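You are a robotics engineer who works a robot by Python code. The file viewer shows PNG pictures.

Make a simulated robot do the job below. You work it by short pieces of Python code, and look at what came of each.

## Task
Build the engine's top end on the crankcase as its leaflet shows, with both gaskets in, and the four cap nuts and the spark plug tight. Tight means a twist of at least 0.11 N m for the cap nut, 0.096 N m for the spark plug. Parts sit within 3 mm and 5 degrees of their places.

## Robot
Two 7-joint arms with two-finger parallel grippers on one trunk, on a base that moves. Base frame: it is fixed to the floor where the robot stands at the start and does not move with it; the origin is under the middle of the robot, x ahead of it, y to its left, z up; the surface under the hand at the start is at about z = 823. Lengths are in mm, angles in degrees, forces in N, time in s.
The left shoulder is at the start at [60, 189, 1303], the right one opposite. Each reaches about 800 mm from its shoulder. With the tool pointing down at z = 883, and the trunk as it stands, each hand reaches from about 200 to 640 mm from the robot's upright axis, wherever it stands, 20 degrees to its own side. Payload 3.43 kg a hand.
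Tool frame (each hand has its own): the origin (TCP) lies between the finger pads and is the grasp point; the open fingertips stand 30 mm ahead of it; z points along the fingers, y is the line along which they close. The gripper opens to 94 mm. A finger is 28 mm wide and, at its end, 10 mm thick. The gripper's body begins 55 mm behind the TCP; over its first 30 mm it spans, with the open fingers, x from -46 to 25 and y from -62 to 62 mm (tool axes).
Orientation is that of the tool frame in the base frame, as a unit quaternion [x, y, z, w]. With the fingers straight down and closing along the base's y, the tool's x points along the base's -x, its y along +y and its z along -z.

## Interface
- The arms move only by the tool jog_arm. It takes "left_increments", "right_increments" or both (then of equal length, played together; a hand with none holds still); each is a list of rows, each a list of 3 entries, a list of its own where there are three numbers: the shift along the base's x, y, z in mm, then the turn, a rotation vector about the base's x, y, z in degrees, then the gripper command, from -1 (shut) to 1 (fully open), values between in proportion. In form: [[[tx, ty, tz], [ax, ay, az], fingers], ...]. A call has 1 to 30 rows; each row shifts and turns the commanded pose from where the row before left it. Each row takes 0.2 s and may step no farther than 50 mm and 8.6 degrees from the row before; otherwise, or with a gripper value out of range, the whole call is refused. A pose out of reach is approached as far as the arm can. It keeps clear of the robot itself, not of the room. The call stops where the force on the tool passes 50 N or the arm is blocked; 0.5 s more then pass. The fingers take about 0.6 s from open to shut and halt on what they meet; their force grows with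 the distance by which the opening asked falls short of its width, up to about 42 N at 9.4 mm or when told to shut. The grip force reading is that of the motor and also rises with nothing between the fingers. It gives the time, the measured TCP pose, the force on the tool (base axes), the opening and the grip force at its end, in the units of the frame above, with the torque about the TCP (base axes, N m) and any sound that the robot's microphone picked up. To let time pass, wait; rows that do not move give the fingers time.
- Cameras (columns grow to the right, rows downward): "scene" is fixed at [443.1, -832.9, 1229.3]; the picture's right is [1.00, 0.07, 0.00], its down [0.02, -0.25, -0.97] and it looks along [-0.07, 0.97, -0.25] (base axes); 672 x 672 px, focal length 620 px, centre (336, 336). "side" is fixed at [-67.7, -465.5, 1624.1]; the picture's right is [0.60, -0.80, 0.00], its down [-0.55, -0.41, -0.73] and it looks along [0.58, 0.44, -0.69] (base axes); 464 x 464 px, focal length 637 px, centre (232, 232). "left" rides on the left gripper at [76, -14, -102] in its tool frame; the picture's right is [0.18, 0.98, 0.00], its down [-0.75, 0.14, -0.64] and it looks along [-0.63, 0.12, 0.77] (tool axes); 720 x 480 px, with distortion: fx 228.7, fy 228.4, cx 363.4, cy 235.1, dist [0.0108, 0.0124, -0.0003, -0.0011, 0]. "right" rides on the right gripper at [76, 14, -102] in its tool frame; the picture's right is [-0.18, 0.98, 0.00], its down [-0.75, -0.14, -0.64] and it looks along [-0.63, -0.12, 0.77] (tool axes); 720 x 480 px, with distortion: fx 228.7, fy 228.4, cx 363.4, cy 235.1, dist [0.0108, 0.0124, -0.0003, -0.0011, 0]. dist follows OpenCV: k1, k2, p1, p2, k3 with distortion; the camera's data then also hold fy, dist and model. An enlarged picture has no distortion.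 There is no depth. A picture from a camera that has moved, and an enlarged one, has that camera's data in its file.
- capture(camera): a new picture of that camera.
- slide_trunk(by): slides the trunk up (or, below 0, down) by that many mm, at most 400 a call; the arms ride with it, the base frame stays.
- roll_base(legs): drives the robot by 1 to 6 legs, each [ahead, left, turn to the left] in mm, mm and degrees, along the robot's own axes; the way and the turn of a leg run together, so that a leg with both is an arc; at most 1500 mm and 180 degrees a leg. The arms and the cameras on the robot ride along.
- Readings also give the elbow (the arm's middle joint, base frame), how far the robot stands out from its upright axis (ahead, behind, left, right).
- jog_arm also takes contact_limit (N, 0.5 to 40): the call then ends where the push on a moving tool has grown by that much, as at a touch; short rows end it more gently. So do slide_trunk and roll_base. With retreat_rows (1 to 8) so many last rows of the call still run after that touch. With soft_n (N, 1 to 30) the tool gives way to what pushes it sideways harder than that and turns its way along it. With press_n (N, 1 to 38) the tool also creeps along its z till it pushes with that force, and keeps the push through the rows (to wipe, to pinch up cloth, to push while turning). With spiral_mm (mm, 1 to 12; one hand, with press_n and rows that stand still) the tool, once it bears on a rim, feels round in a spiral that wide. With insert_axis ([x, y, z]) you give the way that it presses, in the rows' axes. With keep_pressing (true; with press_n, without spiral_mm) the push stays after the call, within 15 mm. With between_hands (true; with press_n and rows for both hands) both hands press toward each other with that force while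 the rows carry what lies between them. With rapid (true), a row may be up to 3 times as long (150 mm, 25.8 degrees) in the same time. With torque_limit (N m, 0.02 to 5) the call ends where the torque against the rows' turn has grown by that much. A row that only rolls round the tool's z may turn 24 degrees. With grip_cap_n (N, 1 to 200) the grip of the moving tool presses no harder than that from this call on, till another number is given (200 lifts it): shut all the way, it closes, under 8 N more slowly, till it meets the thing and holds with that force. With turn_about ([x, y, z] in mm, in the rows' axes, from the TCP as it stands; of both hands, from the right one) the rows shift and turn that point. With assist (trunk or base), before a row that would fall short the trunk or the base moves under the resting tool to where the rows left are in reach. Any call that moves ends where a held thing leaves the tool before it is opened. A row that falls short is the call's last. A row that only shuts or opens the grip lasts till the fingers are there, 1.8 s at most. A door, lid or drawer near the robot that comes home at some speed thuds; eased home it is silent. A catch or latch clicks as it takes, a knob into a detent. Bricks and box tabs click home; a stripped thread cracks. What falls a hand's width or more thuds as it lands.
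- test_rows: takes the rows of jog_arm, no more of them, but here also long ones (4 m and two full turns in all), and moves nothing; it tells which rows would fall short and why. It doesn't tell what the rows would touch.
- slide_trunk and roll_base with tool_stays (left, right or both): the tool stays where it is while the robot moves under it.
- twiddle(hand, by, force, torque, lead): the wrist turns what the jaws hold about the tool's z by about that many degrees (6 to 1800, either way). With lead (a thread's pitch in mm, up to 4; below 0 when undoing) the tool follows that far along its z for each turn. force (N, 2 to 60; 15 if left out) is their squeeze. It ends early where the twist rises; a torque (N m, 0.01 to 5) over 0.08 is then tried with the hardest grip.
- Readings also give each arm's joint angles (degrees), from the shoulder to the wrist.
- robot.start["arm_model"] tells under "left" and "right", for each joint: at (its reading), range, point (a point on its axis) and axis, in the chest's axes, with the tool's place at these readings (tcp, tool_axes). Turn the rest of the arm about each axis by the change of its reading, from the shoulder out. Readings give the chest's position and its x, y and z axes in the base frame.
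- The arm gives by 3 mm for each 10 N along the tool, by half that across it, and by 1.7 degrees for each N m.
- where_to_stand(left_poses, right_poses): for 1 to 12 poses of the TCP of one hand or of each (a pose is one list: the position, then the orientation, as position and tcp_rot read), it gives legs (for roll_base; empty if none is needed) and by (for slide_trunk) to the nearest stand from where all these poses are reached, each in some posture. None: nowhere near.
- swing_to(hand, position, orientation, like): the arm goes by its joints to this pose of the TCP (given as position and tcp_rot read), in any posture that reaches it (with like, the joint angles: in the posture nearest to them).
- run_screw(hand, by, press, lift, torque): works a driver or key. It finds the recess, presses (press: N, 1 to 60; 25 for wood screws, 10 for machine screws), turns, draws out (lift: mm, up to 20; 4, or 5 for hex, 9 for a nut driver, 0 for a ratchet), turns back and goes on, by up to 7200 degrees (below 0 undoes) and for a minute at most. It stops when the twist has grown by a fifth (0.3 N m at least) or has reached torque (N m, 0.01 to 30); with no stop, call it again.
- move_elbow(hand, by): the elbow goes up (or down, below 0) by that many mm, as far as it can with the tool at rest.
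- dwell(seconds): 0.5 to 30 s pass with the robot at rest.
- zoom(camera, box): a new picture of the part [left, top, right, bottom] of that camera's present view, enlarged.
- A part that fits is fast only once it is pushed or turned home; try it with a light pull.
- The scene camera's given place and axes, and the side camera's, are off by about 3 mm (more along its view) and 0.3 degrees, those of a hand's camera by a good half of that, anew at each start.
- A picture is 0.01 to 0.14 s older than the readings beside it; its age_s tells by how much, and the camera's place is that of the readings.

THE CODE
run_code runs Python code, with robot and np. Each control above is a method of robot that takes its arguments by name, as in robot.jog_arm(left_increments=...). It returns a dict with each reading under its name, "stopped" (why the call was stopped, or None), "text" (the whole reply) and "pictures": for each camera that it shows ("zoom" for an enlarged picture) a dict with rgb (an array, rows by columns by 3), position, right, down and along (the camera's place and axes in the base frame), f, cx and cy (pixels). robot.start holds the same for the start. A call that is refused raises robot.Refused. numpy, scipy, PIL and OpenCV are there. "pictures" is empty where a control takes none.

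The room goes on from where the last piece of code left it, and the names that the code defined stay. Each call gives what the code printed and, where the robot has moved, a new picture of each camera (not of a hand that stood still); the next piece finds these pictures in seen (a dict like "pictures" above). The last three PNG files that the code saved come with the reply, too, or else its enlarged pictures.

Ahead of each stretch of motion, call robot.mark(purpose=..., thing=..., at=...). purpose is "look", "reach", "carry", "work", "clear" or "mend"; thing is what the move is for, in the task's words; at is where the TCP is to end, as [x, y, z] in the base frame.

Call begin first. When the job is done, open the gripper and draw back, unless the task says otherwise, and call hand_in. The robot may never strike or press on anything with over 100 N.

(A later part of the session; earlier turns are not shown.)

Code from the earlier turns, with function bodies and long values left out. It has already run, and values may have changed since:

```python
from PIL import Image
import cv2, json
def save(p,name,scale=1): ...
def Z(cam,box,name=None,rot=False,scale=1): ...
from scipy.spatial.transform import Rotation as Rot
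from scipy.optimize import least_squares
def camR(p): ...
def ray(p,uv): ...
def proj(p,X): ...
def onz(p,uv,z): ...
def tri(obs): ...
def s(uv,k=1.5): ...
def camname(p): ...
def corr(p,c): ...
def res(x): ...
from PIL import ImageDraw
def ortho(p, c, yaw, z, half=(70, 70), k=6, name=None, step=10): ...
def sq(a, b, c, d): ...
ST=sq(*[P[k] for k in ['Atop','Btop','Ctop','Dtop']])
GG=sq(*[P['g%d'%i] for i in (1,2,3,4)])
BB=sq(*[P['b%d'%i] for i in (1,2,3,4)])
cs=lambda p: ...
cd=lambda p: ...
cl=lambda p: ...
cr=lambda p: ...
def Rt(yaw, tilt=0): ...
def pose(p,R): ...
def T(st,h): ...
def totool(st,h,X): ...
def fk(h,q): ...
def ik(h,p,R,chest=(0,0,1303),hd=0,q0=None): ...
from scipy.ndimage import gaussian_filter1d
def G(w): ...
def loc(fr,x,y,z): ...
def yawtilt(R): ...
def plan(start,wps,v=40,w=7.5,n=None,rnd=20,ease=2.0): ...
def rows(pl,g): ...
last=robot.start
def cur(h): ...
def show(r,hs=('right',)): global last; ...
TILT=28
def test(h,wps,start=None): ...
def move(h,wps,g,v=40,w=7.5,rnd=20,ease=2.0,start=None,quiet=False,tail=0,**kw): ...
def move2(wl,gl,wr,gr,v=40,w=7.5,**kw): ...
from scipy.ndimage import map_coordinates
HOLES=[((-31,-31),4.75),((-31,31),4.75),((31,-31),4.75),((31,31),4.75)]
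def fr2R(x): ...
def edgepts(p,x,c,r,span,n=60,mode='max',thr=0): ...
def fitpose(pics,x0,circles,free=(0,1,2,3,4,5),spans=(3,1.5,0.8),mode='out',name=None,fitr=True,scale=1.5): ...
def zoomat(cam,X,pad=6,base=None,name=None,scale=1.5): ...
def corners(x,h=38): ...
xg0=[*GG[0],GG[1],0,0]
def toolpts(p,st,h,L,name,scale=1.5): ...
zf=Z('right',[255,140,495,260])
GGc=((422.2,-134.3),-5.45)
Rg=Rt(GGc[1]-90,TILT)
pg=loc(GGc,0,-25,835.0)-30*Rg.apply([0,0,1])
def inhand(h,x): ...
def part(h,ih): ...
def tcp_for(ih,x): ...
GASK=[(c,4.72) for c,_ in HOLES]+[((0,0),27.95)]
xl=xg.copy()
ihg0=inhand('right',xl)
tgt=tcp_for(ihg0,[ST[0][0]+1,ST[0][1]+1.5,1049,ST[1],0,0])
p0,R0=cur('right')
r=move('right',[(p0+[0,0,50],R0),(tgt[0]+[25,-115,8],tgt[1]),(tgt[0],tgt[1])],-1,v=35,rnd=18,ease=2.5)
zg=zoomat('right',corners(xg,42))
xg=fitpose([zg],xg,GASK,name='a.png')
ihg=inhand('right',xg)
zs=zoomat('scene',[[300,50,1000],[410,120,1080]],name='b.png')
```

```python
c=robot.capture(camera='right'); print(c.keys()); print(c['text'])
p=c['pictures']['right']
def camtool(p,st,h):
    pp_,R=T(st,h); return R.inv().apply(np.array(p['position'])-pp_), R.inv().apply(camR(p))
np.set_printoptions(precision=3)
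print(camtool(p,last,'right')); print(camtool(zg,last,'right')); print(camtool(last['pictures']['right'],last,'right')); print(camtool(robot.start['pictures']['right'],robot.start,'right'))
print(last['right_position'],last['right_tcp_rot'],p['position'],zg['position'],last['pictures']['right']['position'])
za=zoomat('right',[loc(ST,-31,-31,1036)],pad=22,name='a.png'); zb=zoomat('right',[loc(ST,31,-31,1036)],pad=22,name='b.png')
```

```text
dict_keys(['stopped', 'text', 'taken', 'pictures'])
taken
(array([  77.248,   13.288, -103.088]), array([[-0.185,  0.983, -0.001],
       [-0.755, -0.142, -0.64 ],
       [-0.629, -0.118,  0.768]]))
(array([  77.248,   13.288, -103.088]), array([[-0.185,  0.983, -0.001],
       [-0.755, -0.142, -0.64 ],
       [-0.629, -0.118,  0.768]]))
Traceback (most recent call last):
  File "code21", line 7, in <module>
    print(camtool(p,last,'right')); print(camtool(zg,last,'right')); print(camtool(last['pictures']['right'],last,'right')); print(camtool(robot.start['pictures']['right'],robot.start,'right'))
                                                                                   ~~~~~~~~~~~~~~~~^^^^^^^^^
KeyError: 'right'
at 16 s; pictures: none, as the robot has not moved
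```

```python
def mount(sg):
    al=np.array([-0.6315,-0.118*sg,0.7663]); al/=np.linalg.norm(al); ri=np.array([-0.1837*sg,0.983,0]); ri-=al*(ri@al); ri/=np.linalg.norm(ri); return np.array([76,14*sg,-102.]),np.array([ri,np.cross(al,ri),al])
MT={'right':list(mount(1)),'left':list(mount(-1))}
def tie(p,h,st=None):
    pp_,R=T(st or last,h); q=dict(p); q['position']=pp_+R.apply(MT[h][0]); q['right'],q['down'],q['along']=R.apply(MT[h][1]); return q
def hz(h,X,pad=6,name=None,scale=1.5):
    b=tie(robot.start['pictures'][h],h); return tie(zoomat(h,X,pad,base=b,name=name,scale=scale),h)
zg=hz('right',corners(xg,42)); xg=fitpose([zg],xg,GASK); ihg=inhand('right',xg); print(ihg[0])
za=hz('right',[loc((xg,xg[3]),-31,-31,1045)],pad=22,name='a.png'); zb=hz('right',[loc((xg,xg[3]),31,-31,1045)],pad=22,name='b.png')
zc=hz('right',[loc((xg,xg[3]),-31,31,1045)],pad=22,name='c.png')
```

```text
pose [ 355.493   86.623 1047.759   -5.258   -0.099   -0.053] radii [ 4.761 27.933] med res 0.046 inl 0.85
[22.78  -0.681 40.765]
at 16 s; pictures: a.png, b.png, c.png
```

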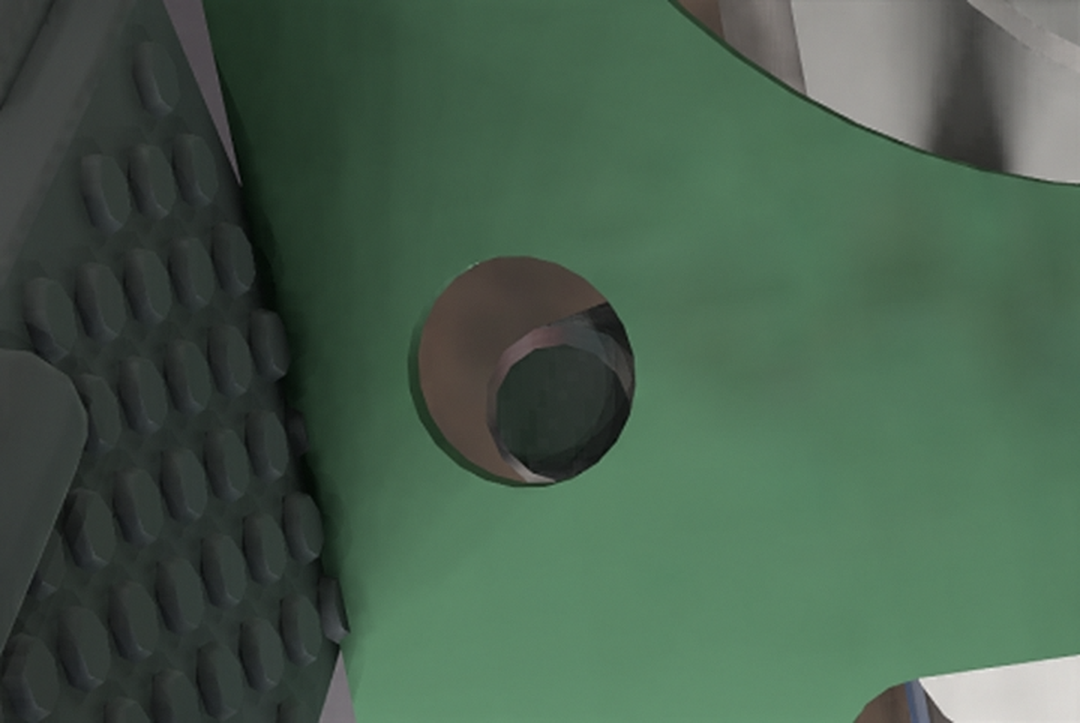

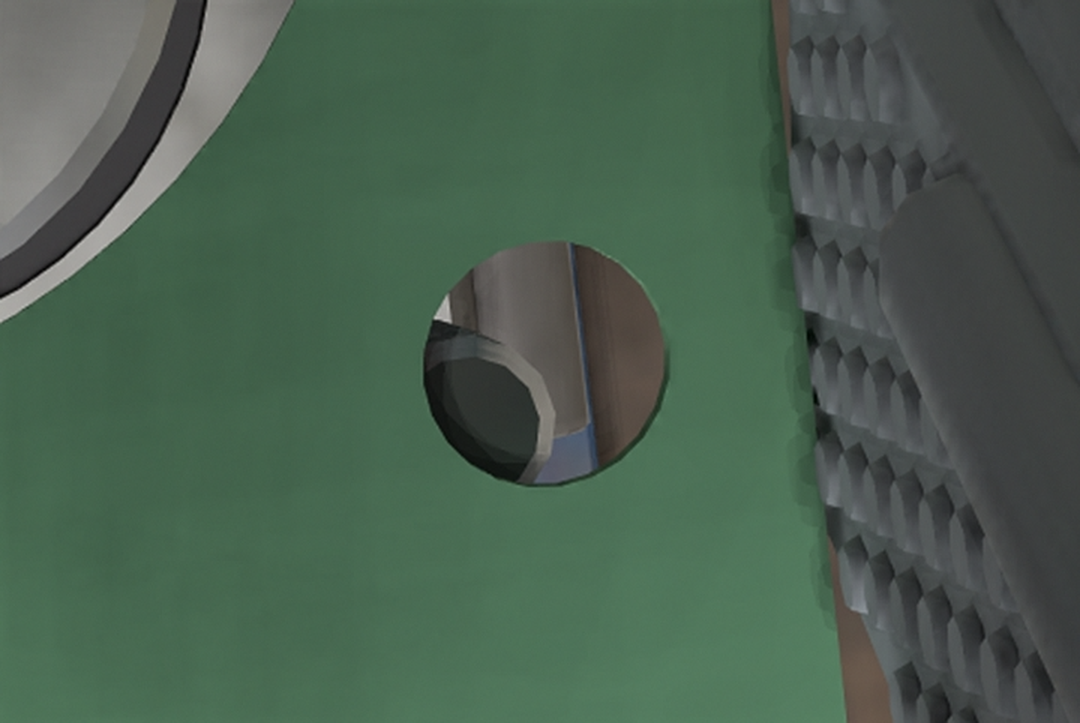

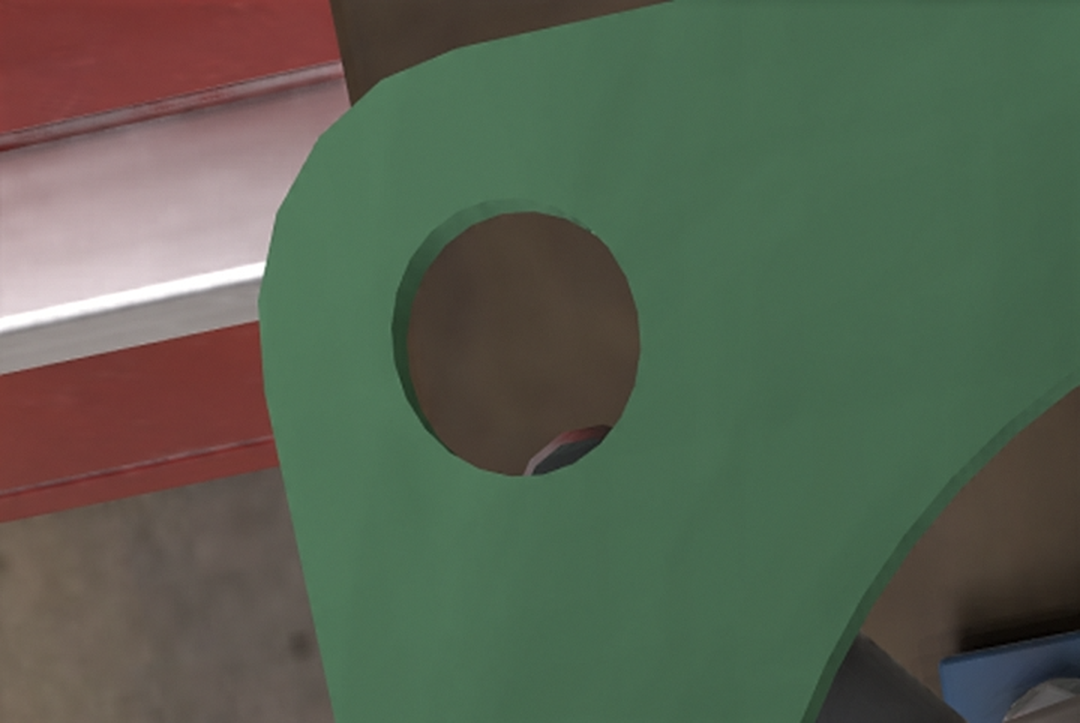

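```python
for z in (1034,1035,1036,1037):
    A=onz(za,s((560,411)),z); Cc=onz(zb,s((474,424)),z)
    yw=np.degrees(np.arctan2(*(Cc-A)[1::-1])); ce=loc(((A+Cc)/2,yw),0,31,z)
    print(z,np.linalg.norm(Cc-A),yw,ce,'offset',ce[:2]-xg[:2], 'flat r',np.linalg.norm(onz(za,s((560,343)),z)-A),'outer r',np.linalg.norm(onz(za,s((487,411)),z-1)-np.r_[A[:2],z-1]))
xp=fitpose([zg],[353.5,84.5,979,-5.3,0,0],[((0,0),23.5)],free=(0,1),spans=(3,1.0),mode='max',name='a.png')
```

```text
1034 62.89892669760321 -5.316372168795637 [ 353.099   83.693 1034.   ] offset [-2.394 -2.93 ] flat r 3.059825469834105 outer r 3.645372629154509
1035 62.517386712753876 -5.316372168795628 [ 353.206   83.77  1035.   ] offset [-2.286 -2.853] flat r 3.041264807121769 outer r 3.6250754409819184
1036 62.135846727904614 -5.316372168795632 [ 353.314   83.847 1036.   ] offset [-2.179 -2.776] flat r 3.0227041444094422 outer r 3.604778397194018
1037 61.754306743055345 -5.316372168795631 [ 353.421   83.924 1037.   ] offset [-2.071 -2.699] flat r 3.004143481697116 outer r 3.584481500243589
pose [352.815  82.867 979.     -5.3     0.      0.   ] radii [24.028] med res 0.239 inl 0.48
at 16 s; pictures: a.png
```

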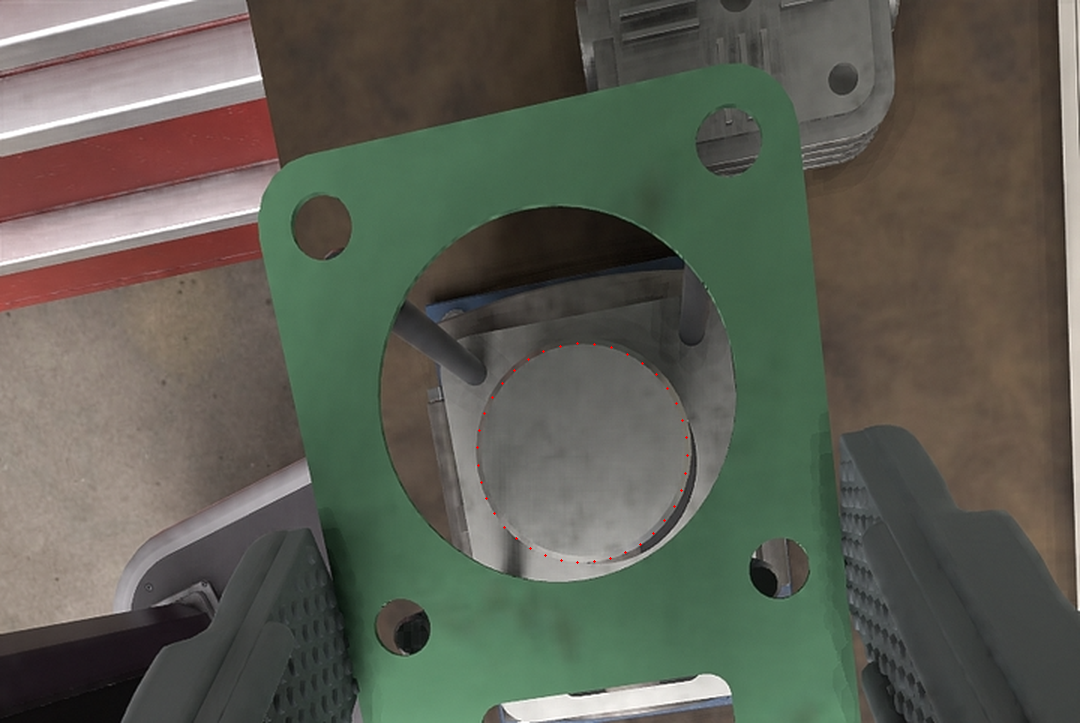

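```python
def nudge(h,d,g,rot=(0,0,0),n=2,**kw):
    d=np.array(d,float); rr=[[list(map(float,d/n)),list(map(float,np.array(rot,float)/n)),float(g)] for _ in range(n)]
    r=robot.jog_arm(**{h+'_increments':rr},**kw); show(r,(h,)); return r
r=nudge('right',[-2.15,-2.75,-7.5],-1,contact_limit=3)
xg=part('right',ihg); zg=hz('right',corners(xg,42),name='a.png'); xg=fitpose([zg],xg,GASK); ihg=inhand('right',xg); print(ihg[0])
za=hz('right',[loc((xg,xg[3]),-31,-31,xg[2])],pad=22,name='b.png'); zb=hz('right',[loc((xg,xg[3]),31,-31,xg[2])],pad=22,name='c.png')
```

```text
t 16.7 stopped: None
right [ 350.3   45.  1067. ] yaw -95.13 tilt [-0.141 27.941 -0.035] F [0.5, 0.1, 0.1] Tq [0.01, 0.0, 0.0] gap 80.9 grip 12.6 q [-15.1, 14.6, 45.1, 110.8, 102.8, 24.5, 19.5]
pose [ 353.183   84.077 1041.63    -5.315    0.101   -0.196] radii [ 4.757 27.904] med res 0.038 inl 0.88
[22.725 -0.686 40.769]
at 17 s; pictures: scene, right, side, a.png, b.png, c.png
```

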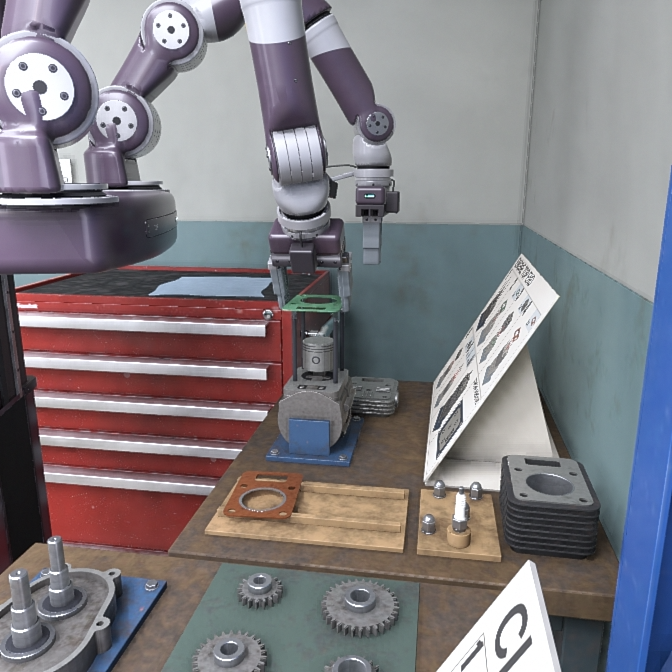

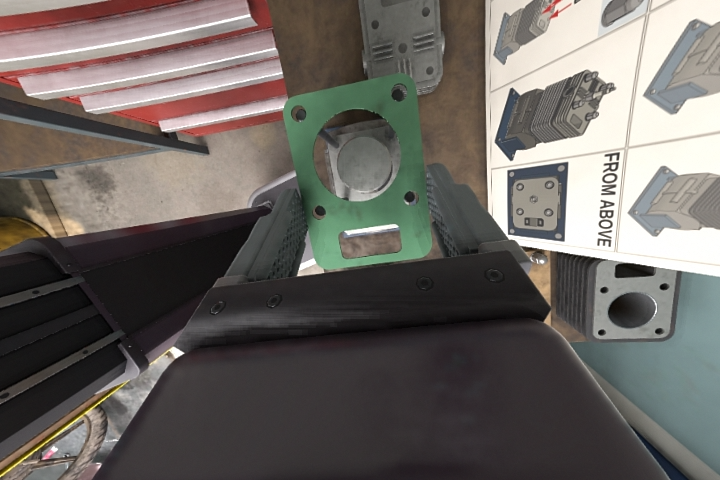

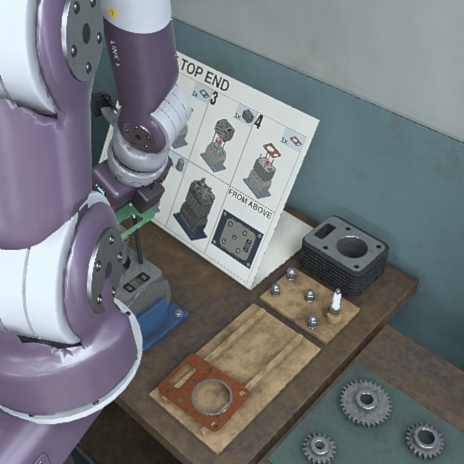

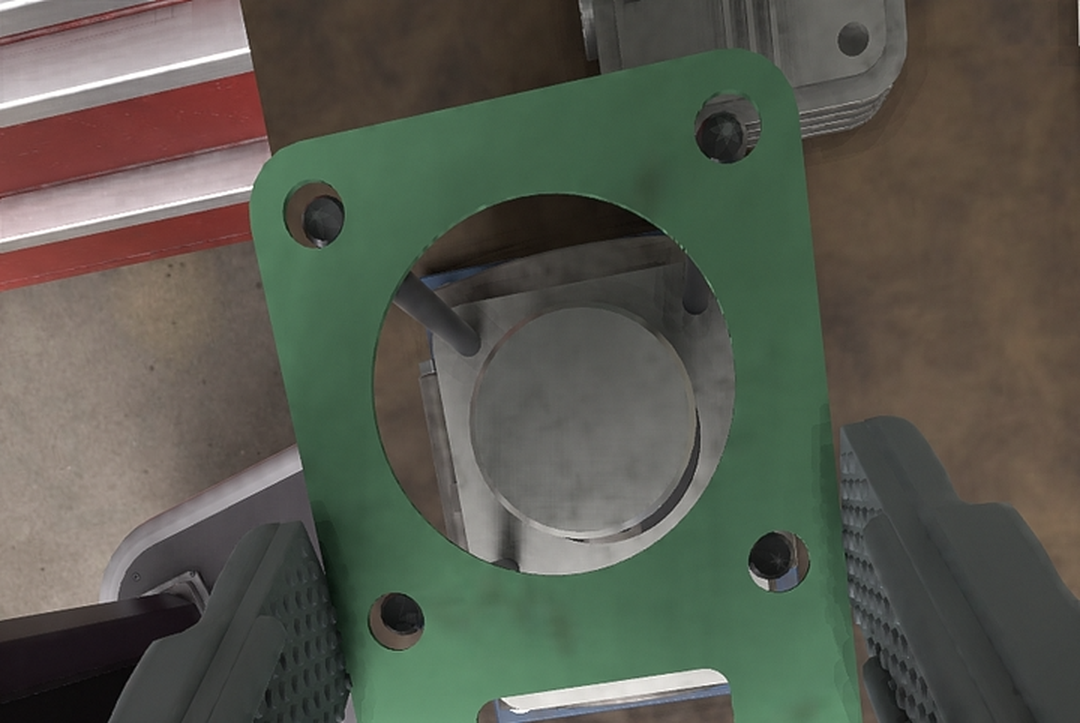

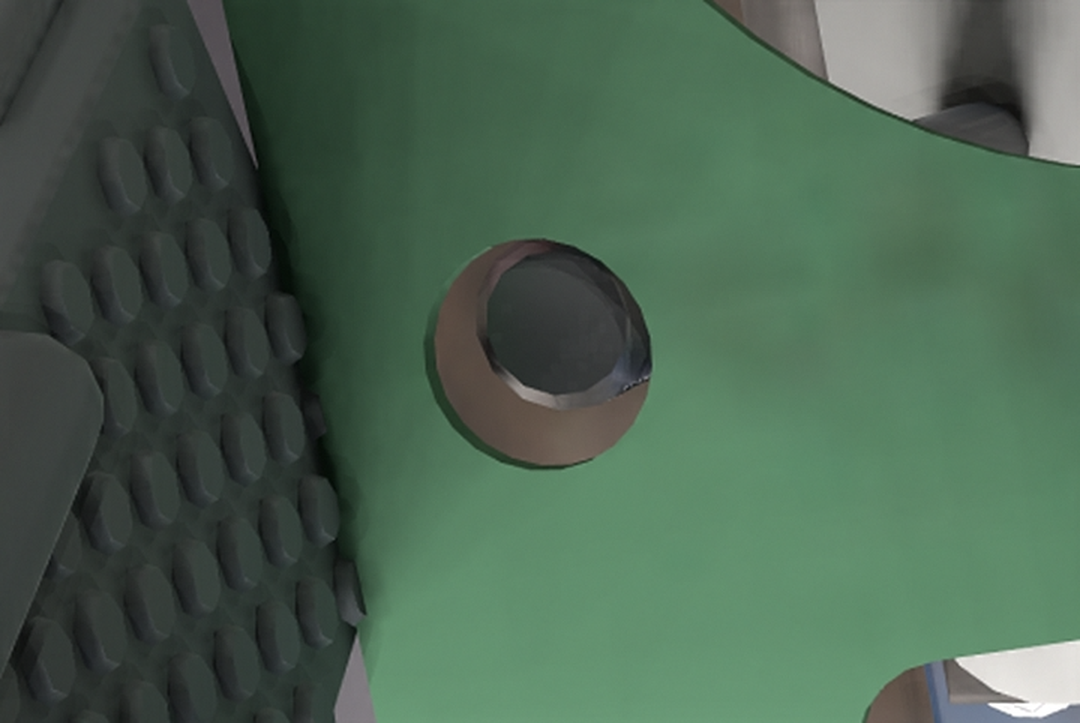

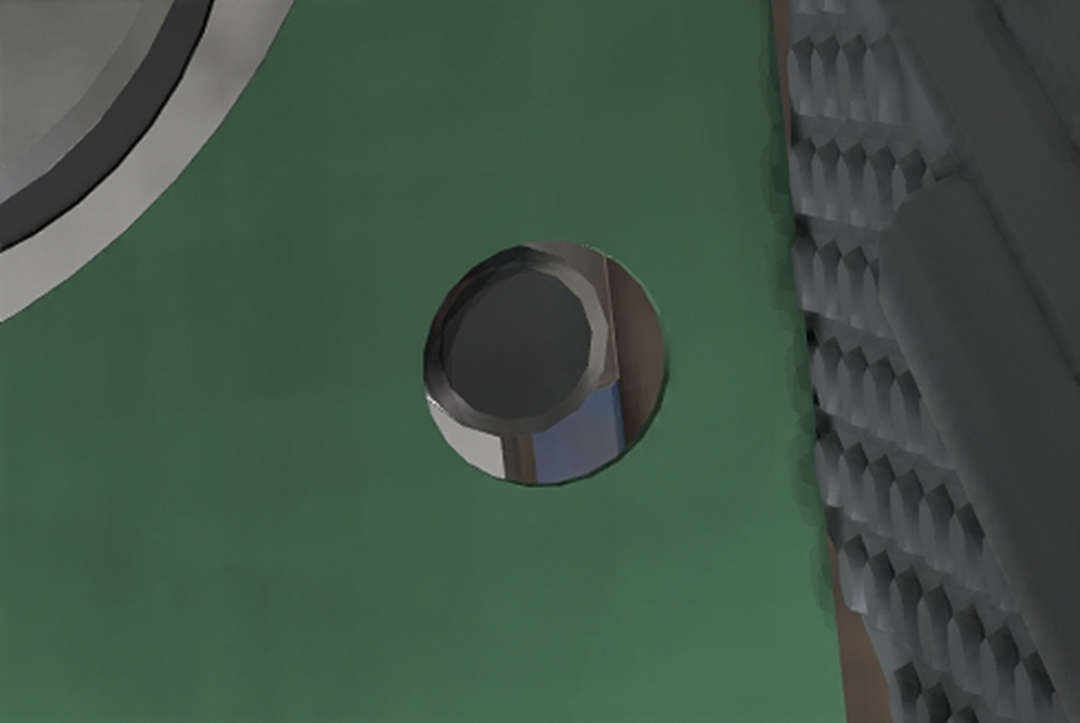

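```python
def studs_from(obs,z0=1036.5):
    # obs: list of (pic, uv, (lx,ly))
    def f(y): return np.concatenate([(onz(p,uv,y[2])-loc((y,y[3]),l[0],l[1],y[2]))[:2] for p,uv,l in obs])
    sol=least_squares(f,[353.5,84,z0,-5.3]); print('studs',sol.x,'res',sol.fun); return sol.x
xs=studs_from([(za,s((558,326)),(-31,-31)),(zb,s((517,343)),(31,-31)),(zg,s((321,217)),(-31,31)),(zg,s((722,132)),(31,31))])
print(xs[:4]-xg[:4])
```

```text
studs [ 352.986   84.87  1037.127   -5.252] res [ 0.138 -0.101 -0.19  -0.122  0.087  0.049 -0.035  0.174]
[-0.197  0.792 -4.503  0.063]
at 17 s; pictures: none, as the robot has not moved
```

```python
rr=[[[-0.2,0.7,-1.0],[0,0,0],-1],[[0,0,-2.5],[0,0,0],-1],[[0,0,-3.5],[0,0,0],-1]]+[[[0,0,-9.9],[0,0,0],-1]]*10
r=robot.jog_arm(right_increments=rr,contact_limit=3.5); show(r)
xg=part('right',ihg); zg=hz('right',corners(xg,48),name='a.png'); xg=fitpose([zg],xg,GASK[-1:]+GASK[:-1]); 
zs=zoomat('scene',[[290,20,900],[420,120,1050]],name='b.png')
```

```text
t 21.8 stopped: None
right [350.1  44.6 959. ] yaw -95.13 tilt [-0.141 27.941 -0.035] F [0.2, 0.5, 0.4] Tq [-0.01, 0.02, 0.02] gap 80.9 grip 12.6 q [-15.2, 27.2, 63.2, 88.0, 118.4, 27.3, 2.3]
pose [353.363  84.113 936.713  -5.151  -3.719  -0.822] radii [ 5.53  28.145] med res 0.325 inl 0.37
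at 22 s; pictures: scene, right, side, a.png, b.png
```

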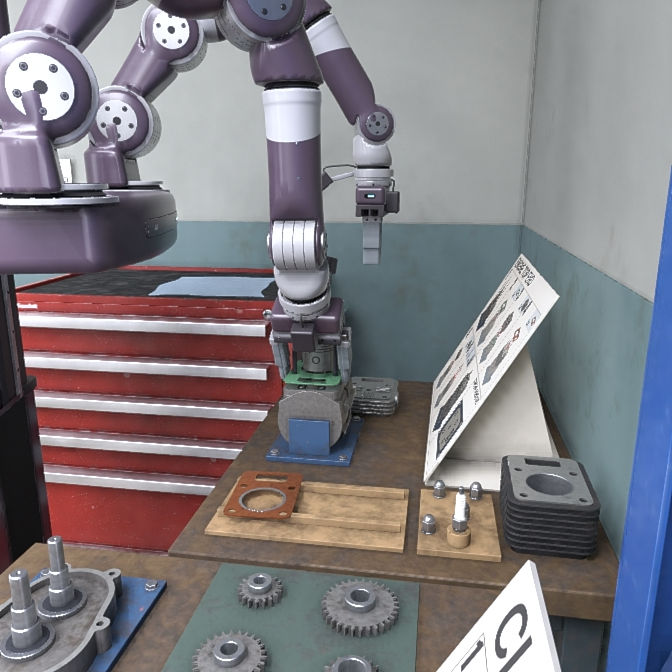

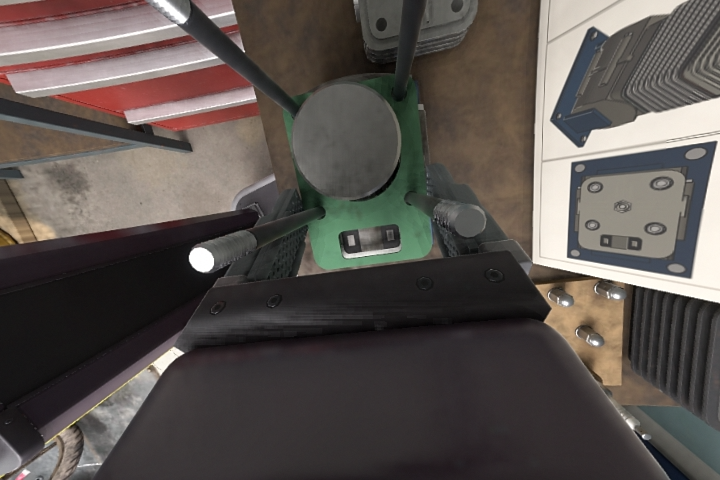

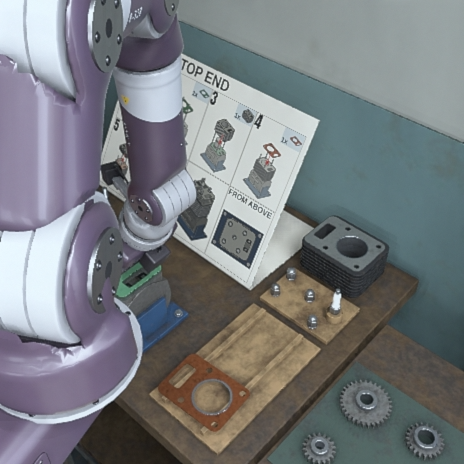

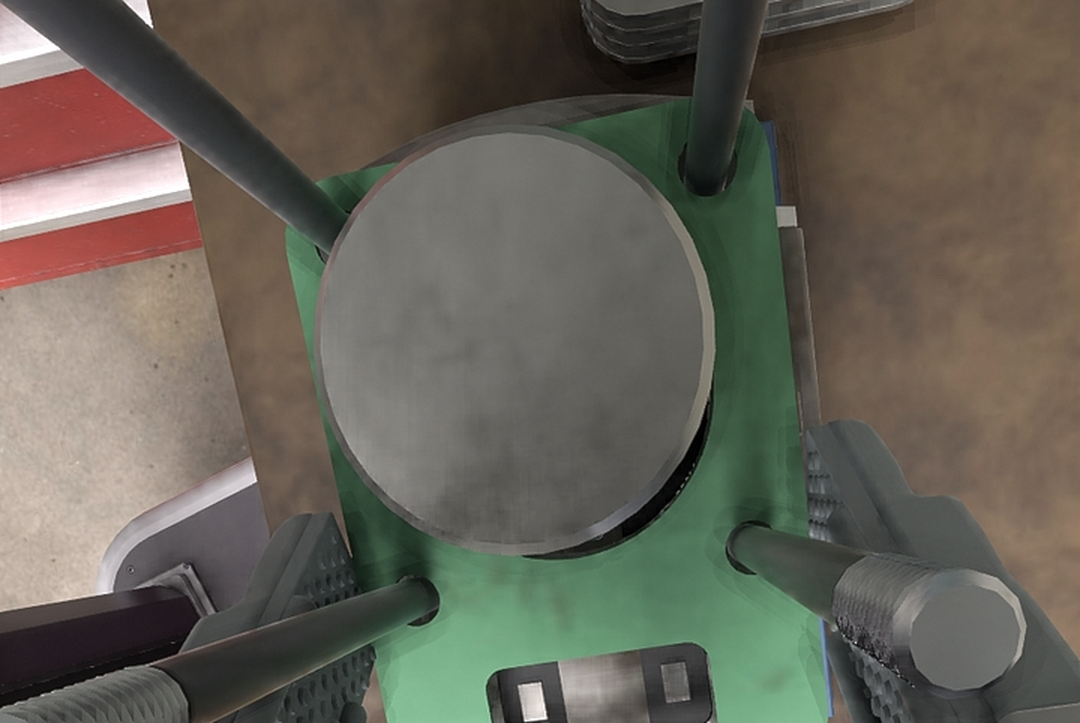

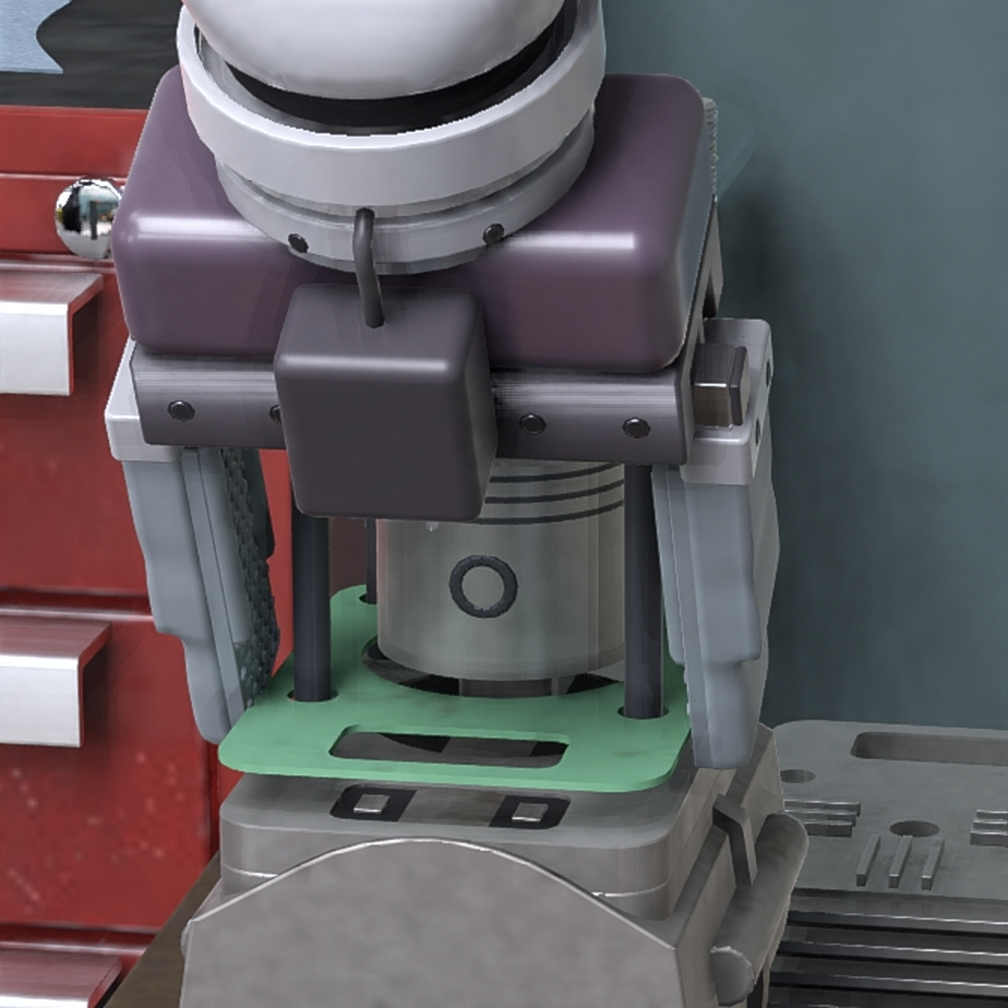

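```python
r=robot.jog_arm(right_increments=[[[0,0,-2],[0,0,0],-1]]*3,contact_limit=2.5); show(r)
robot.mark(purpose='clear',thing='green base gasket',at=[345.,-15.,1030.])
r=robot.jog_arm(right_increments=[[[0,0,0],[0,0,0],1.0]],grip_cap_n=200); show(r)
zs=zoomat('scene',[[290,20,900],[420,120,1000]],name='b.png')
```

```text
t 23.0 stopped: stopped in row 3 (right hand): the force on the tool changed by as much as was asked; the commanded pose now lies on the row's line, as far along as the tool got
right [349.4  45.9 957.7] yaw -95.13 tilt [-0.141 27.941 -0.035] F [-0.1, -0.4, 0.0] Tq [0.02, 0.02, -0.02] gap 80.9 grip 12.7 q [-15.3, 27.6, 63.4, 87.4, 118.6, 27.3, 2.2]
t 23.6 stopped: None
right [349.5  45.6 957.3] yaw -95.09 tilt [ 0.013 27.934  0.003] F [-0.2, -0.5, 0.3] Tq [0.0, -0.01, 0.03] gap 94.0 grip 0.1 q [-15.3, 27.8, 63.4, 87.4, 118.5, 27.3, 2.3]
at 24 s; pictures: scene, right, side, b.png
```

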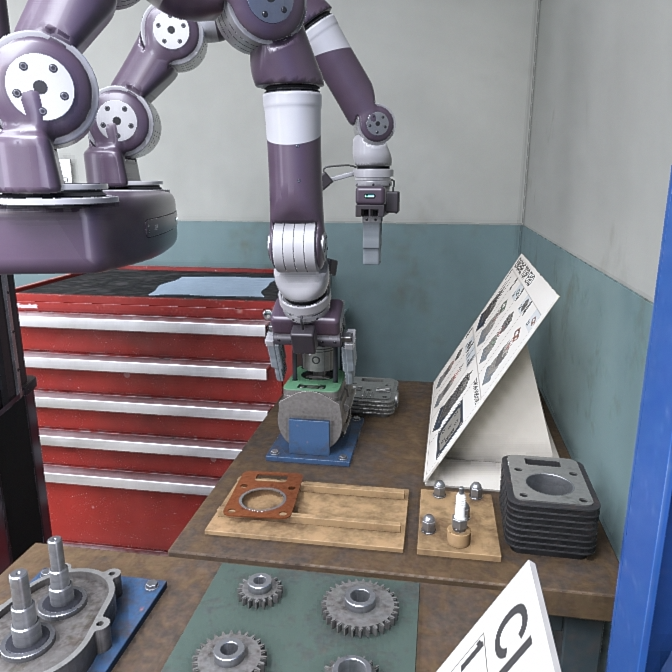

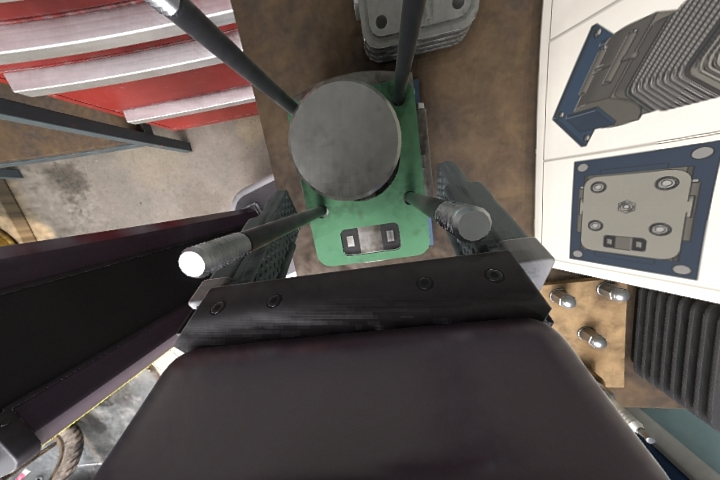

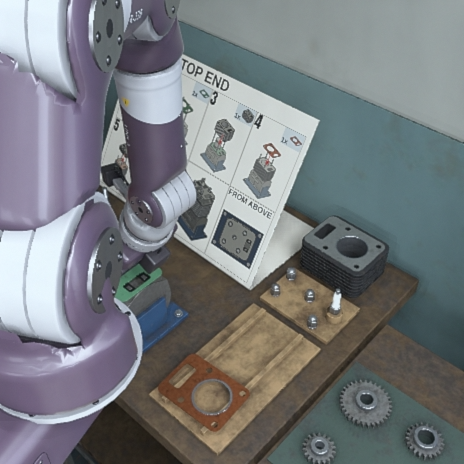

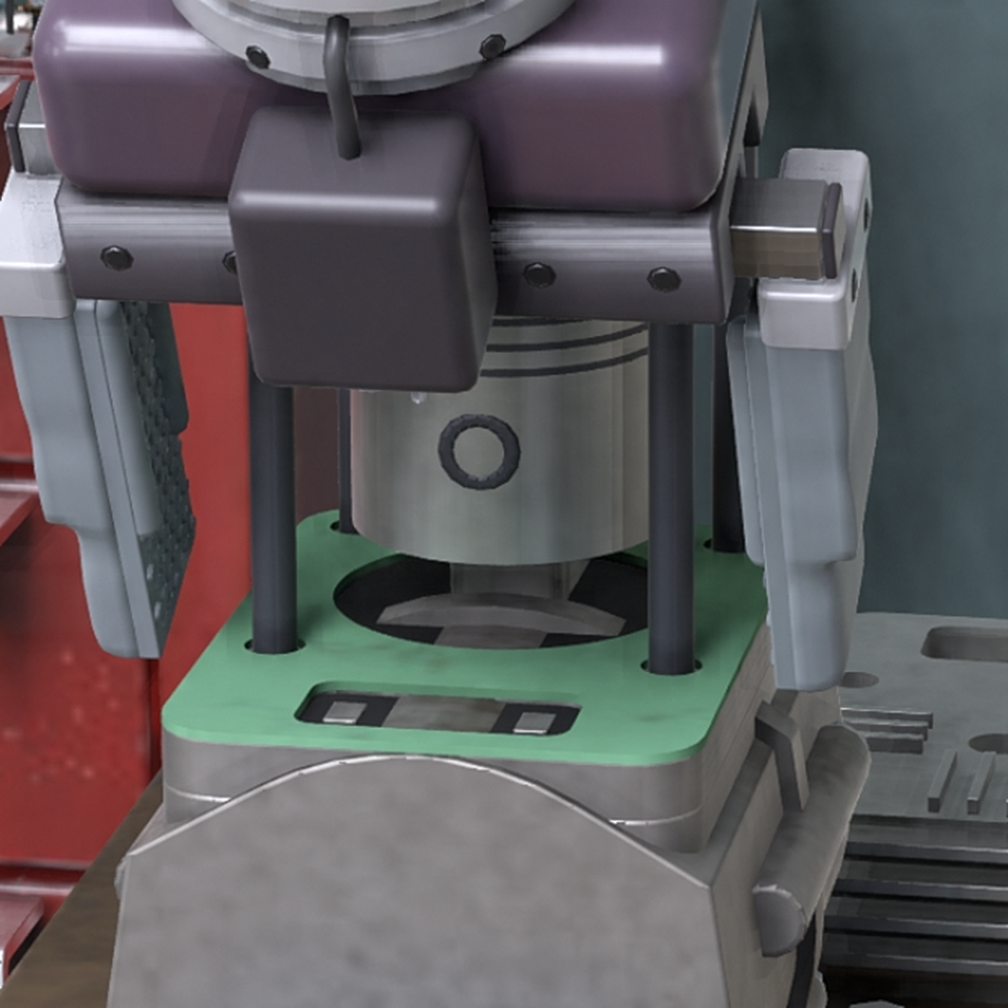

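```python
p0,R0=cur('right')
Rb=Rt(BB[1]); pb=loc(BB,0,33.7,886-13+30)
wps=[(p0+[-6,-70,55],R0),(np.array([480,-175,1020.]),Rt(-40,8)),(np.array([625,-160,985.]),Rb),(pb+[-1,-1,38],Rb)]
pl=plan(cur('right'),wps,v=38,w=7.5,rnd=18); n=len(pl); print(n)
gs=[1.0 if i<5 else G(34.6) for i in range(n)]
rr=rows(pl,gs); print(robot.test_rows(right_increments=rr)['text'])
robot.mark(purpose='reach',thing='cylinder barrel',at=[float(a) for a in pb])
r=robot.jog_arm(right_increments=rr); show(r)
xb0=[*BB[0],BB[1],0,0]
zb=hz('right',corners(xb0,45))
BAR=[(c,4.72) for c,_ in HOLES]
xb=fitpose([zb],xb0,BAR,name='a.png',spans=(4,1.5,0.8)); xb=fitpose([zb],xb,BAR,free=(0,1,2,3)); print(xb0)
zs=zoomat('side',[[590,-230,880],[690,-80,1080],[560,-60,1000]],name='b.png')
```

```text
19
every row is in reach
t 28.3 stopped: None
right [ 643.7 -144.1  940.2] yaw -6.31 tilt [-0.108  0.121 -0.   ] F [0.3, 0.5, -0.2] Tq [-0.01, 0.04, 0.01] gap 34.9 grip 0.0 q [7.5, 86.2, -0.6, 44.2, 0.1, 50.1, 8.9]
pose [ 639.596 -176.672  884.14    -6.548   -0.004    0.01 ] radii [4.736] med res 0.039 inl 0.78
pose [ 639.597 -176.672  884.139   -6.546   -0.004    0.01 ] radii [4.736] med res 0.039 inl 0.78
[np.float64(639.6140967791209), np.float64(-175.16798712632237), np.float64(885.8947184613752), np.float64(-6.633336741016094), 0, 0]
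at 28 s; pictures: scene, right, side, a.png, b.png
```

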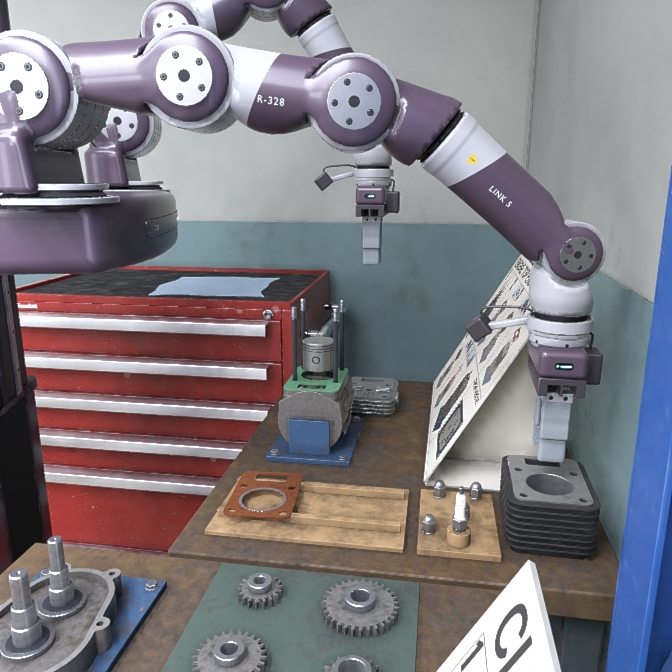

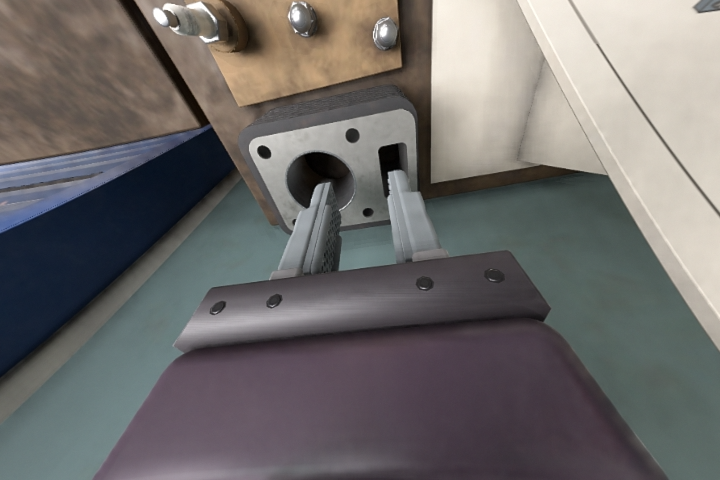

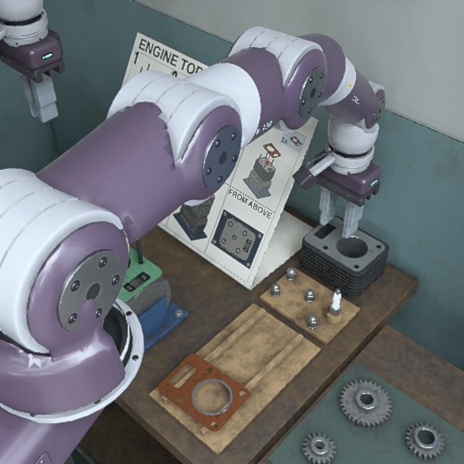

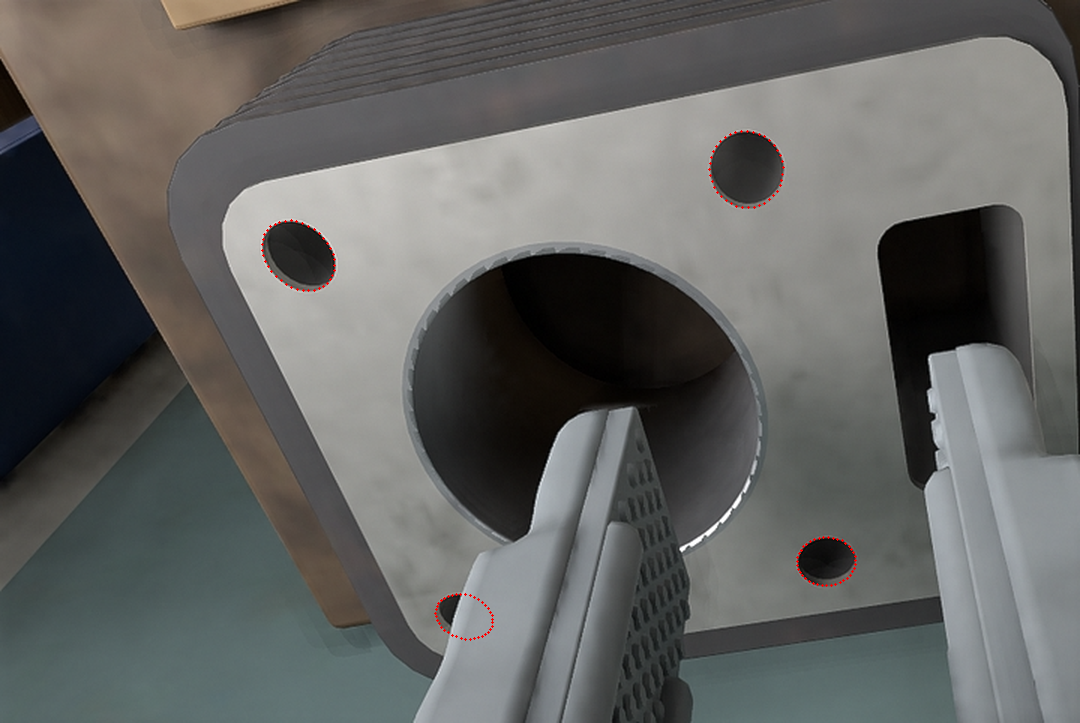

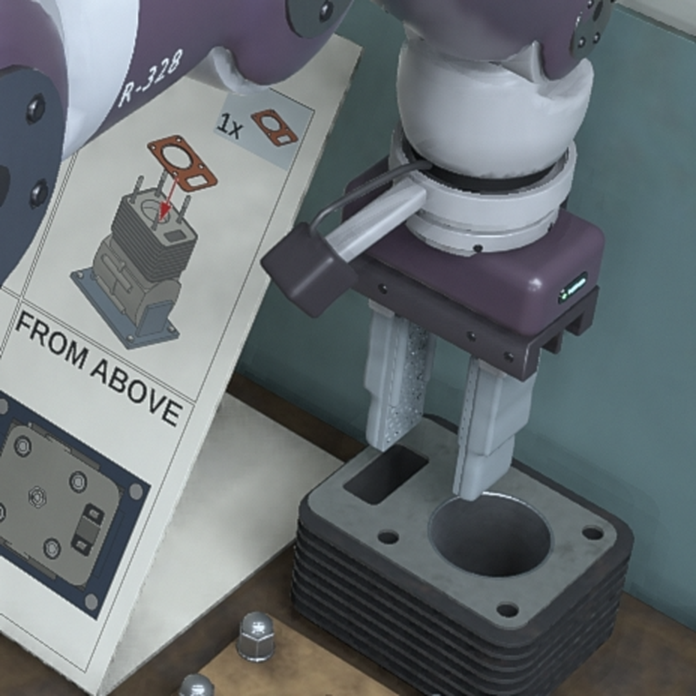

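```python
def toolcam(p,h,d=(0,0,0)):
    q=dict(p); q['position']=MT[h][0]+d; q['right'],q['down'],q['along']=MT[h][1]; return q
obs=[((142,316),1,-1),((208,468),-1,-1),((819,194),1,1),((817,379),-1,1)]
def f(y):
    q=toolcam(zf,'right',y[:3]); r=[]
    for uv,sx,sy in obs: r+=list((proj(q,[sx*y[3],sy*y[4],30])[0]-s(uv))/1.0)
    return np.r_[r,y[:3]/1.7,(y[3]-13.5)/.7,(y[4]-47.3)/.5]
sol=least_squares(f,[0,0,0,14,47]); print(sol.x,sol.fun)
```

```text
[-0.164  0.47   0.575 14.087 47.359] [-1.232 -0.991  1.407  1.16   0.528  1.461 -0.584 -1.722 -0.097  0.276  0.338  0.839  0.119]
at 28 s; pictures: none, as the robot has not moved
```

```python
MT['right'][0]=np.array([75.8,14.6,-101.4])
zb=tie(zb,'right'); xb=fitpose([zb],xb,BAR,spans=(1.5,0.8))
pb=loc((xb,xb[3]),0,33.7,xb[2]-13+30); Rb=Rt(xb[3]); print(pb)
r=move('right',[(np.r_[pb[:2],pb[2]+24],Rb),(pb,Rb)],G(34.6),v=8,ease=1.0,rnd=3,contact_limit=5)
if not r['stopped']:
    r=robot.jog_arm(right_increments=[[[0,0,0],[0,0,0],-1]],grip_cap_n=200); show(r)
    zb=hz('right',corners(xb,45)); xb=fitpose([zb],xb,BAR[:2]+BAR[3:],name='a.png'); ihb=inhand('right',xb); print(ihb[0])
```

```text
pose [ 639.86  -176.096  883.539   -6.547   -0.006    0.012] radii [4.736] med res 0.040 inl 0.78
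[ 643.702 -142.616  900.539]
t 31.1 stopped: None
right [ 643.1 -140.3  900.6] yaw -6.77 tilt [0.007 0.114 0.   ] F [-1.1, -0.7, 0.2] Tq [0.0, 0.01, 0.01] gap 34.9 grip 0.1 q [7.3, 95.8, -3.0, 35.3, 0.1, 51.9, 9.6]
t 31.7 stopped: None
right [ 643.4 -140.4  901. ] yaw -6.77 tilt [-0.101  0.236 -0.   ] F [1.3, 0.0, -0.5] Tq [0.0, -0.11, 0.04] gap 23.6 grip 41.7 q [7.4, 95.6, -2.9, 35.5, 0.1, 51.8, 9.5]
pose [ 639.532 -174.402  883.861   -7.856   -0.023    0.035] radii [4.737] med res 0.024 inl 0.88
[ -0.235 -34.251  17.078]
at 32 s; pictures: scene, right, side, a.png
```

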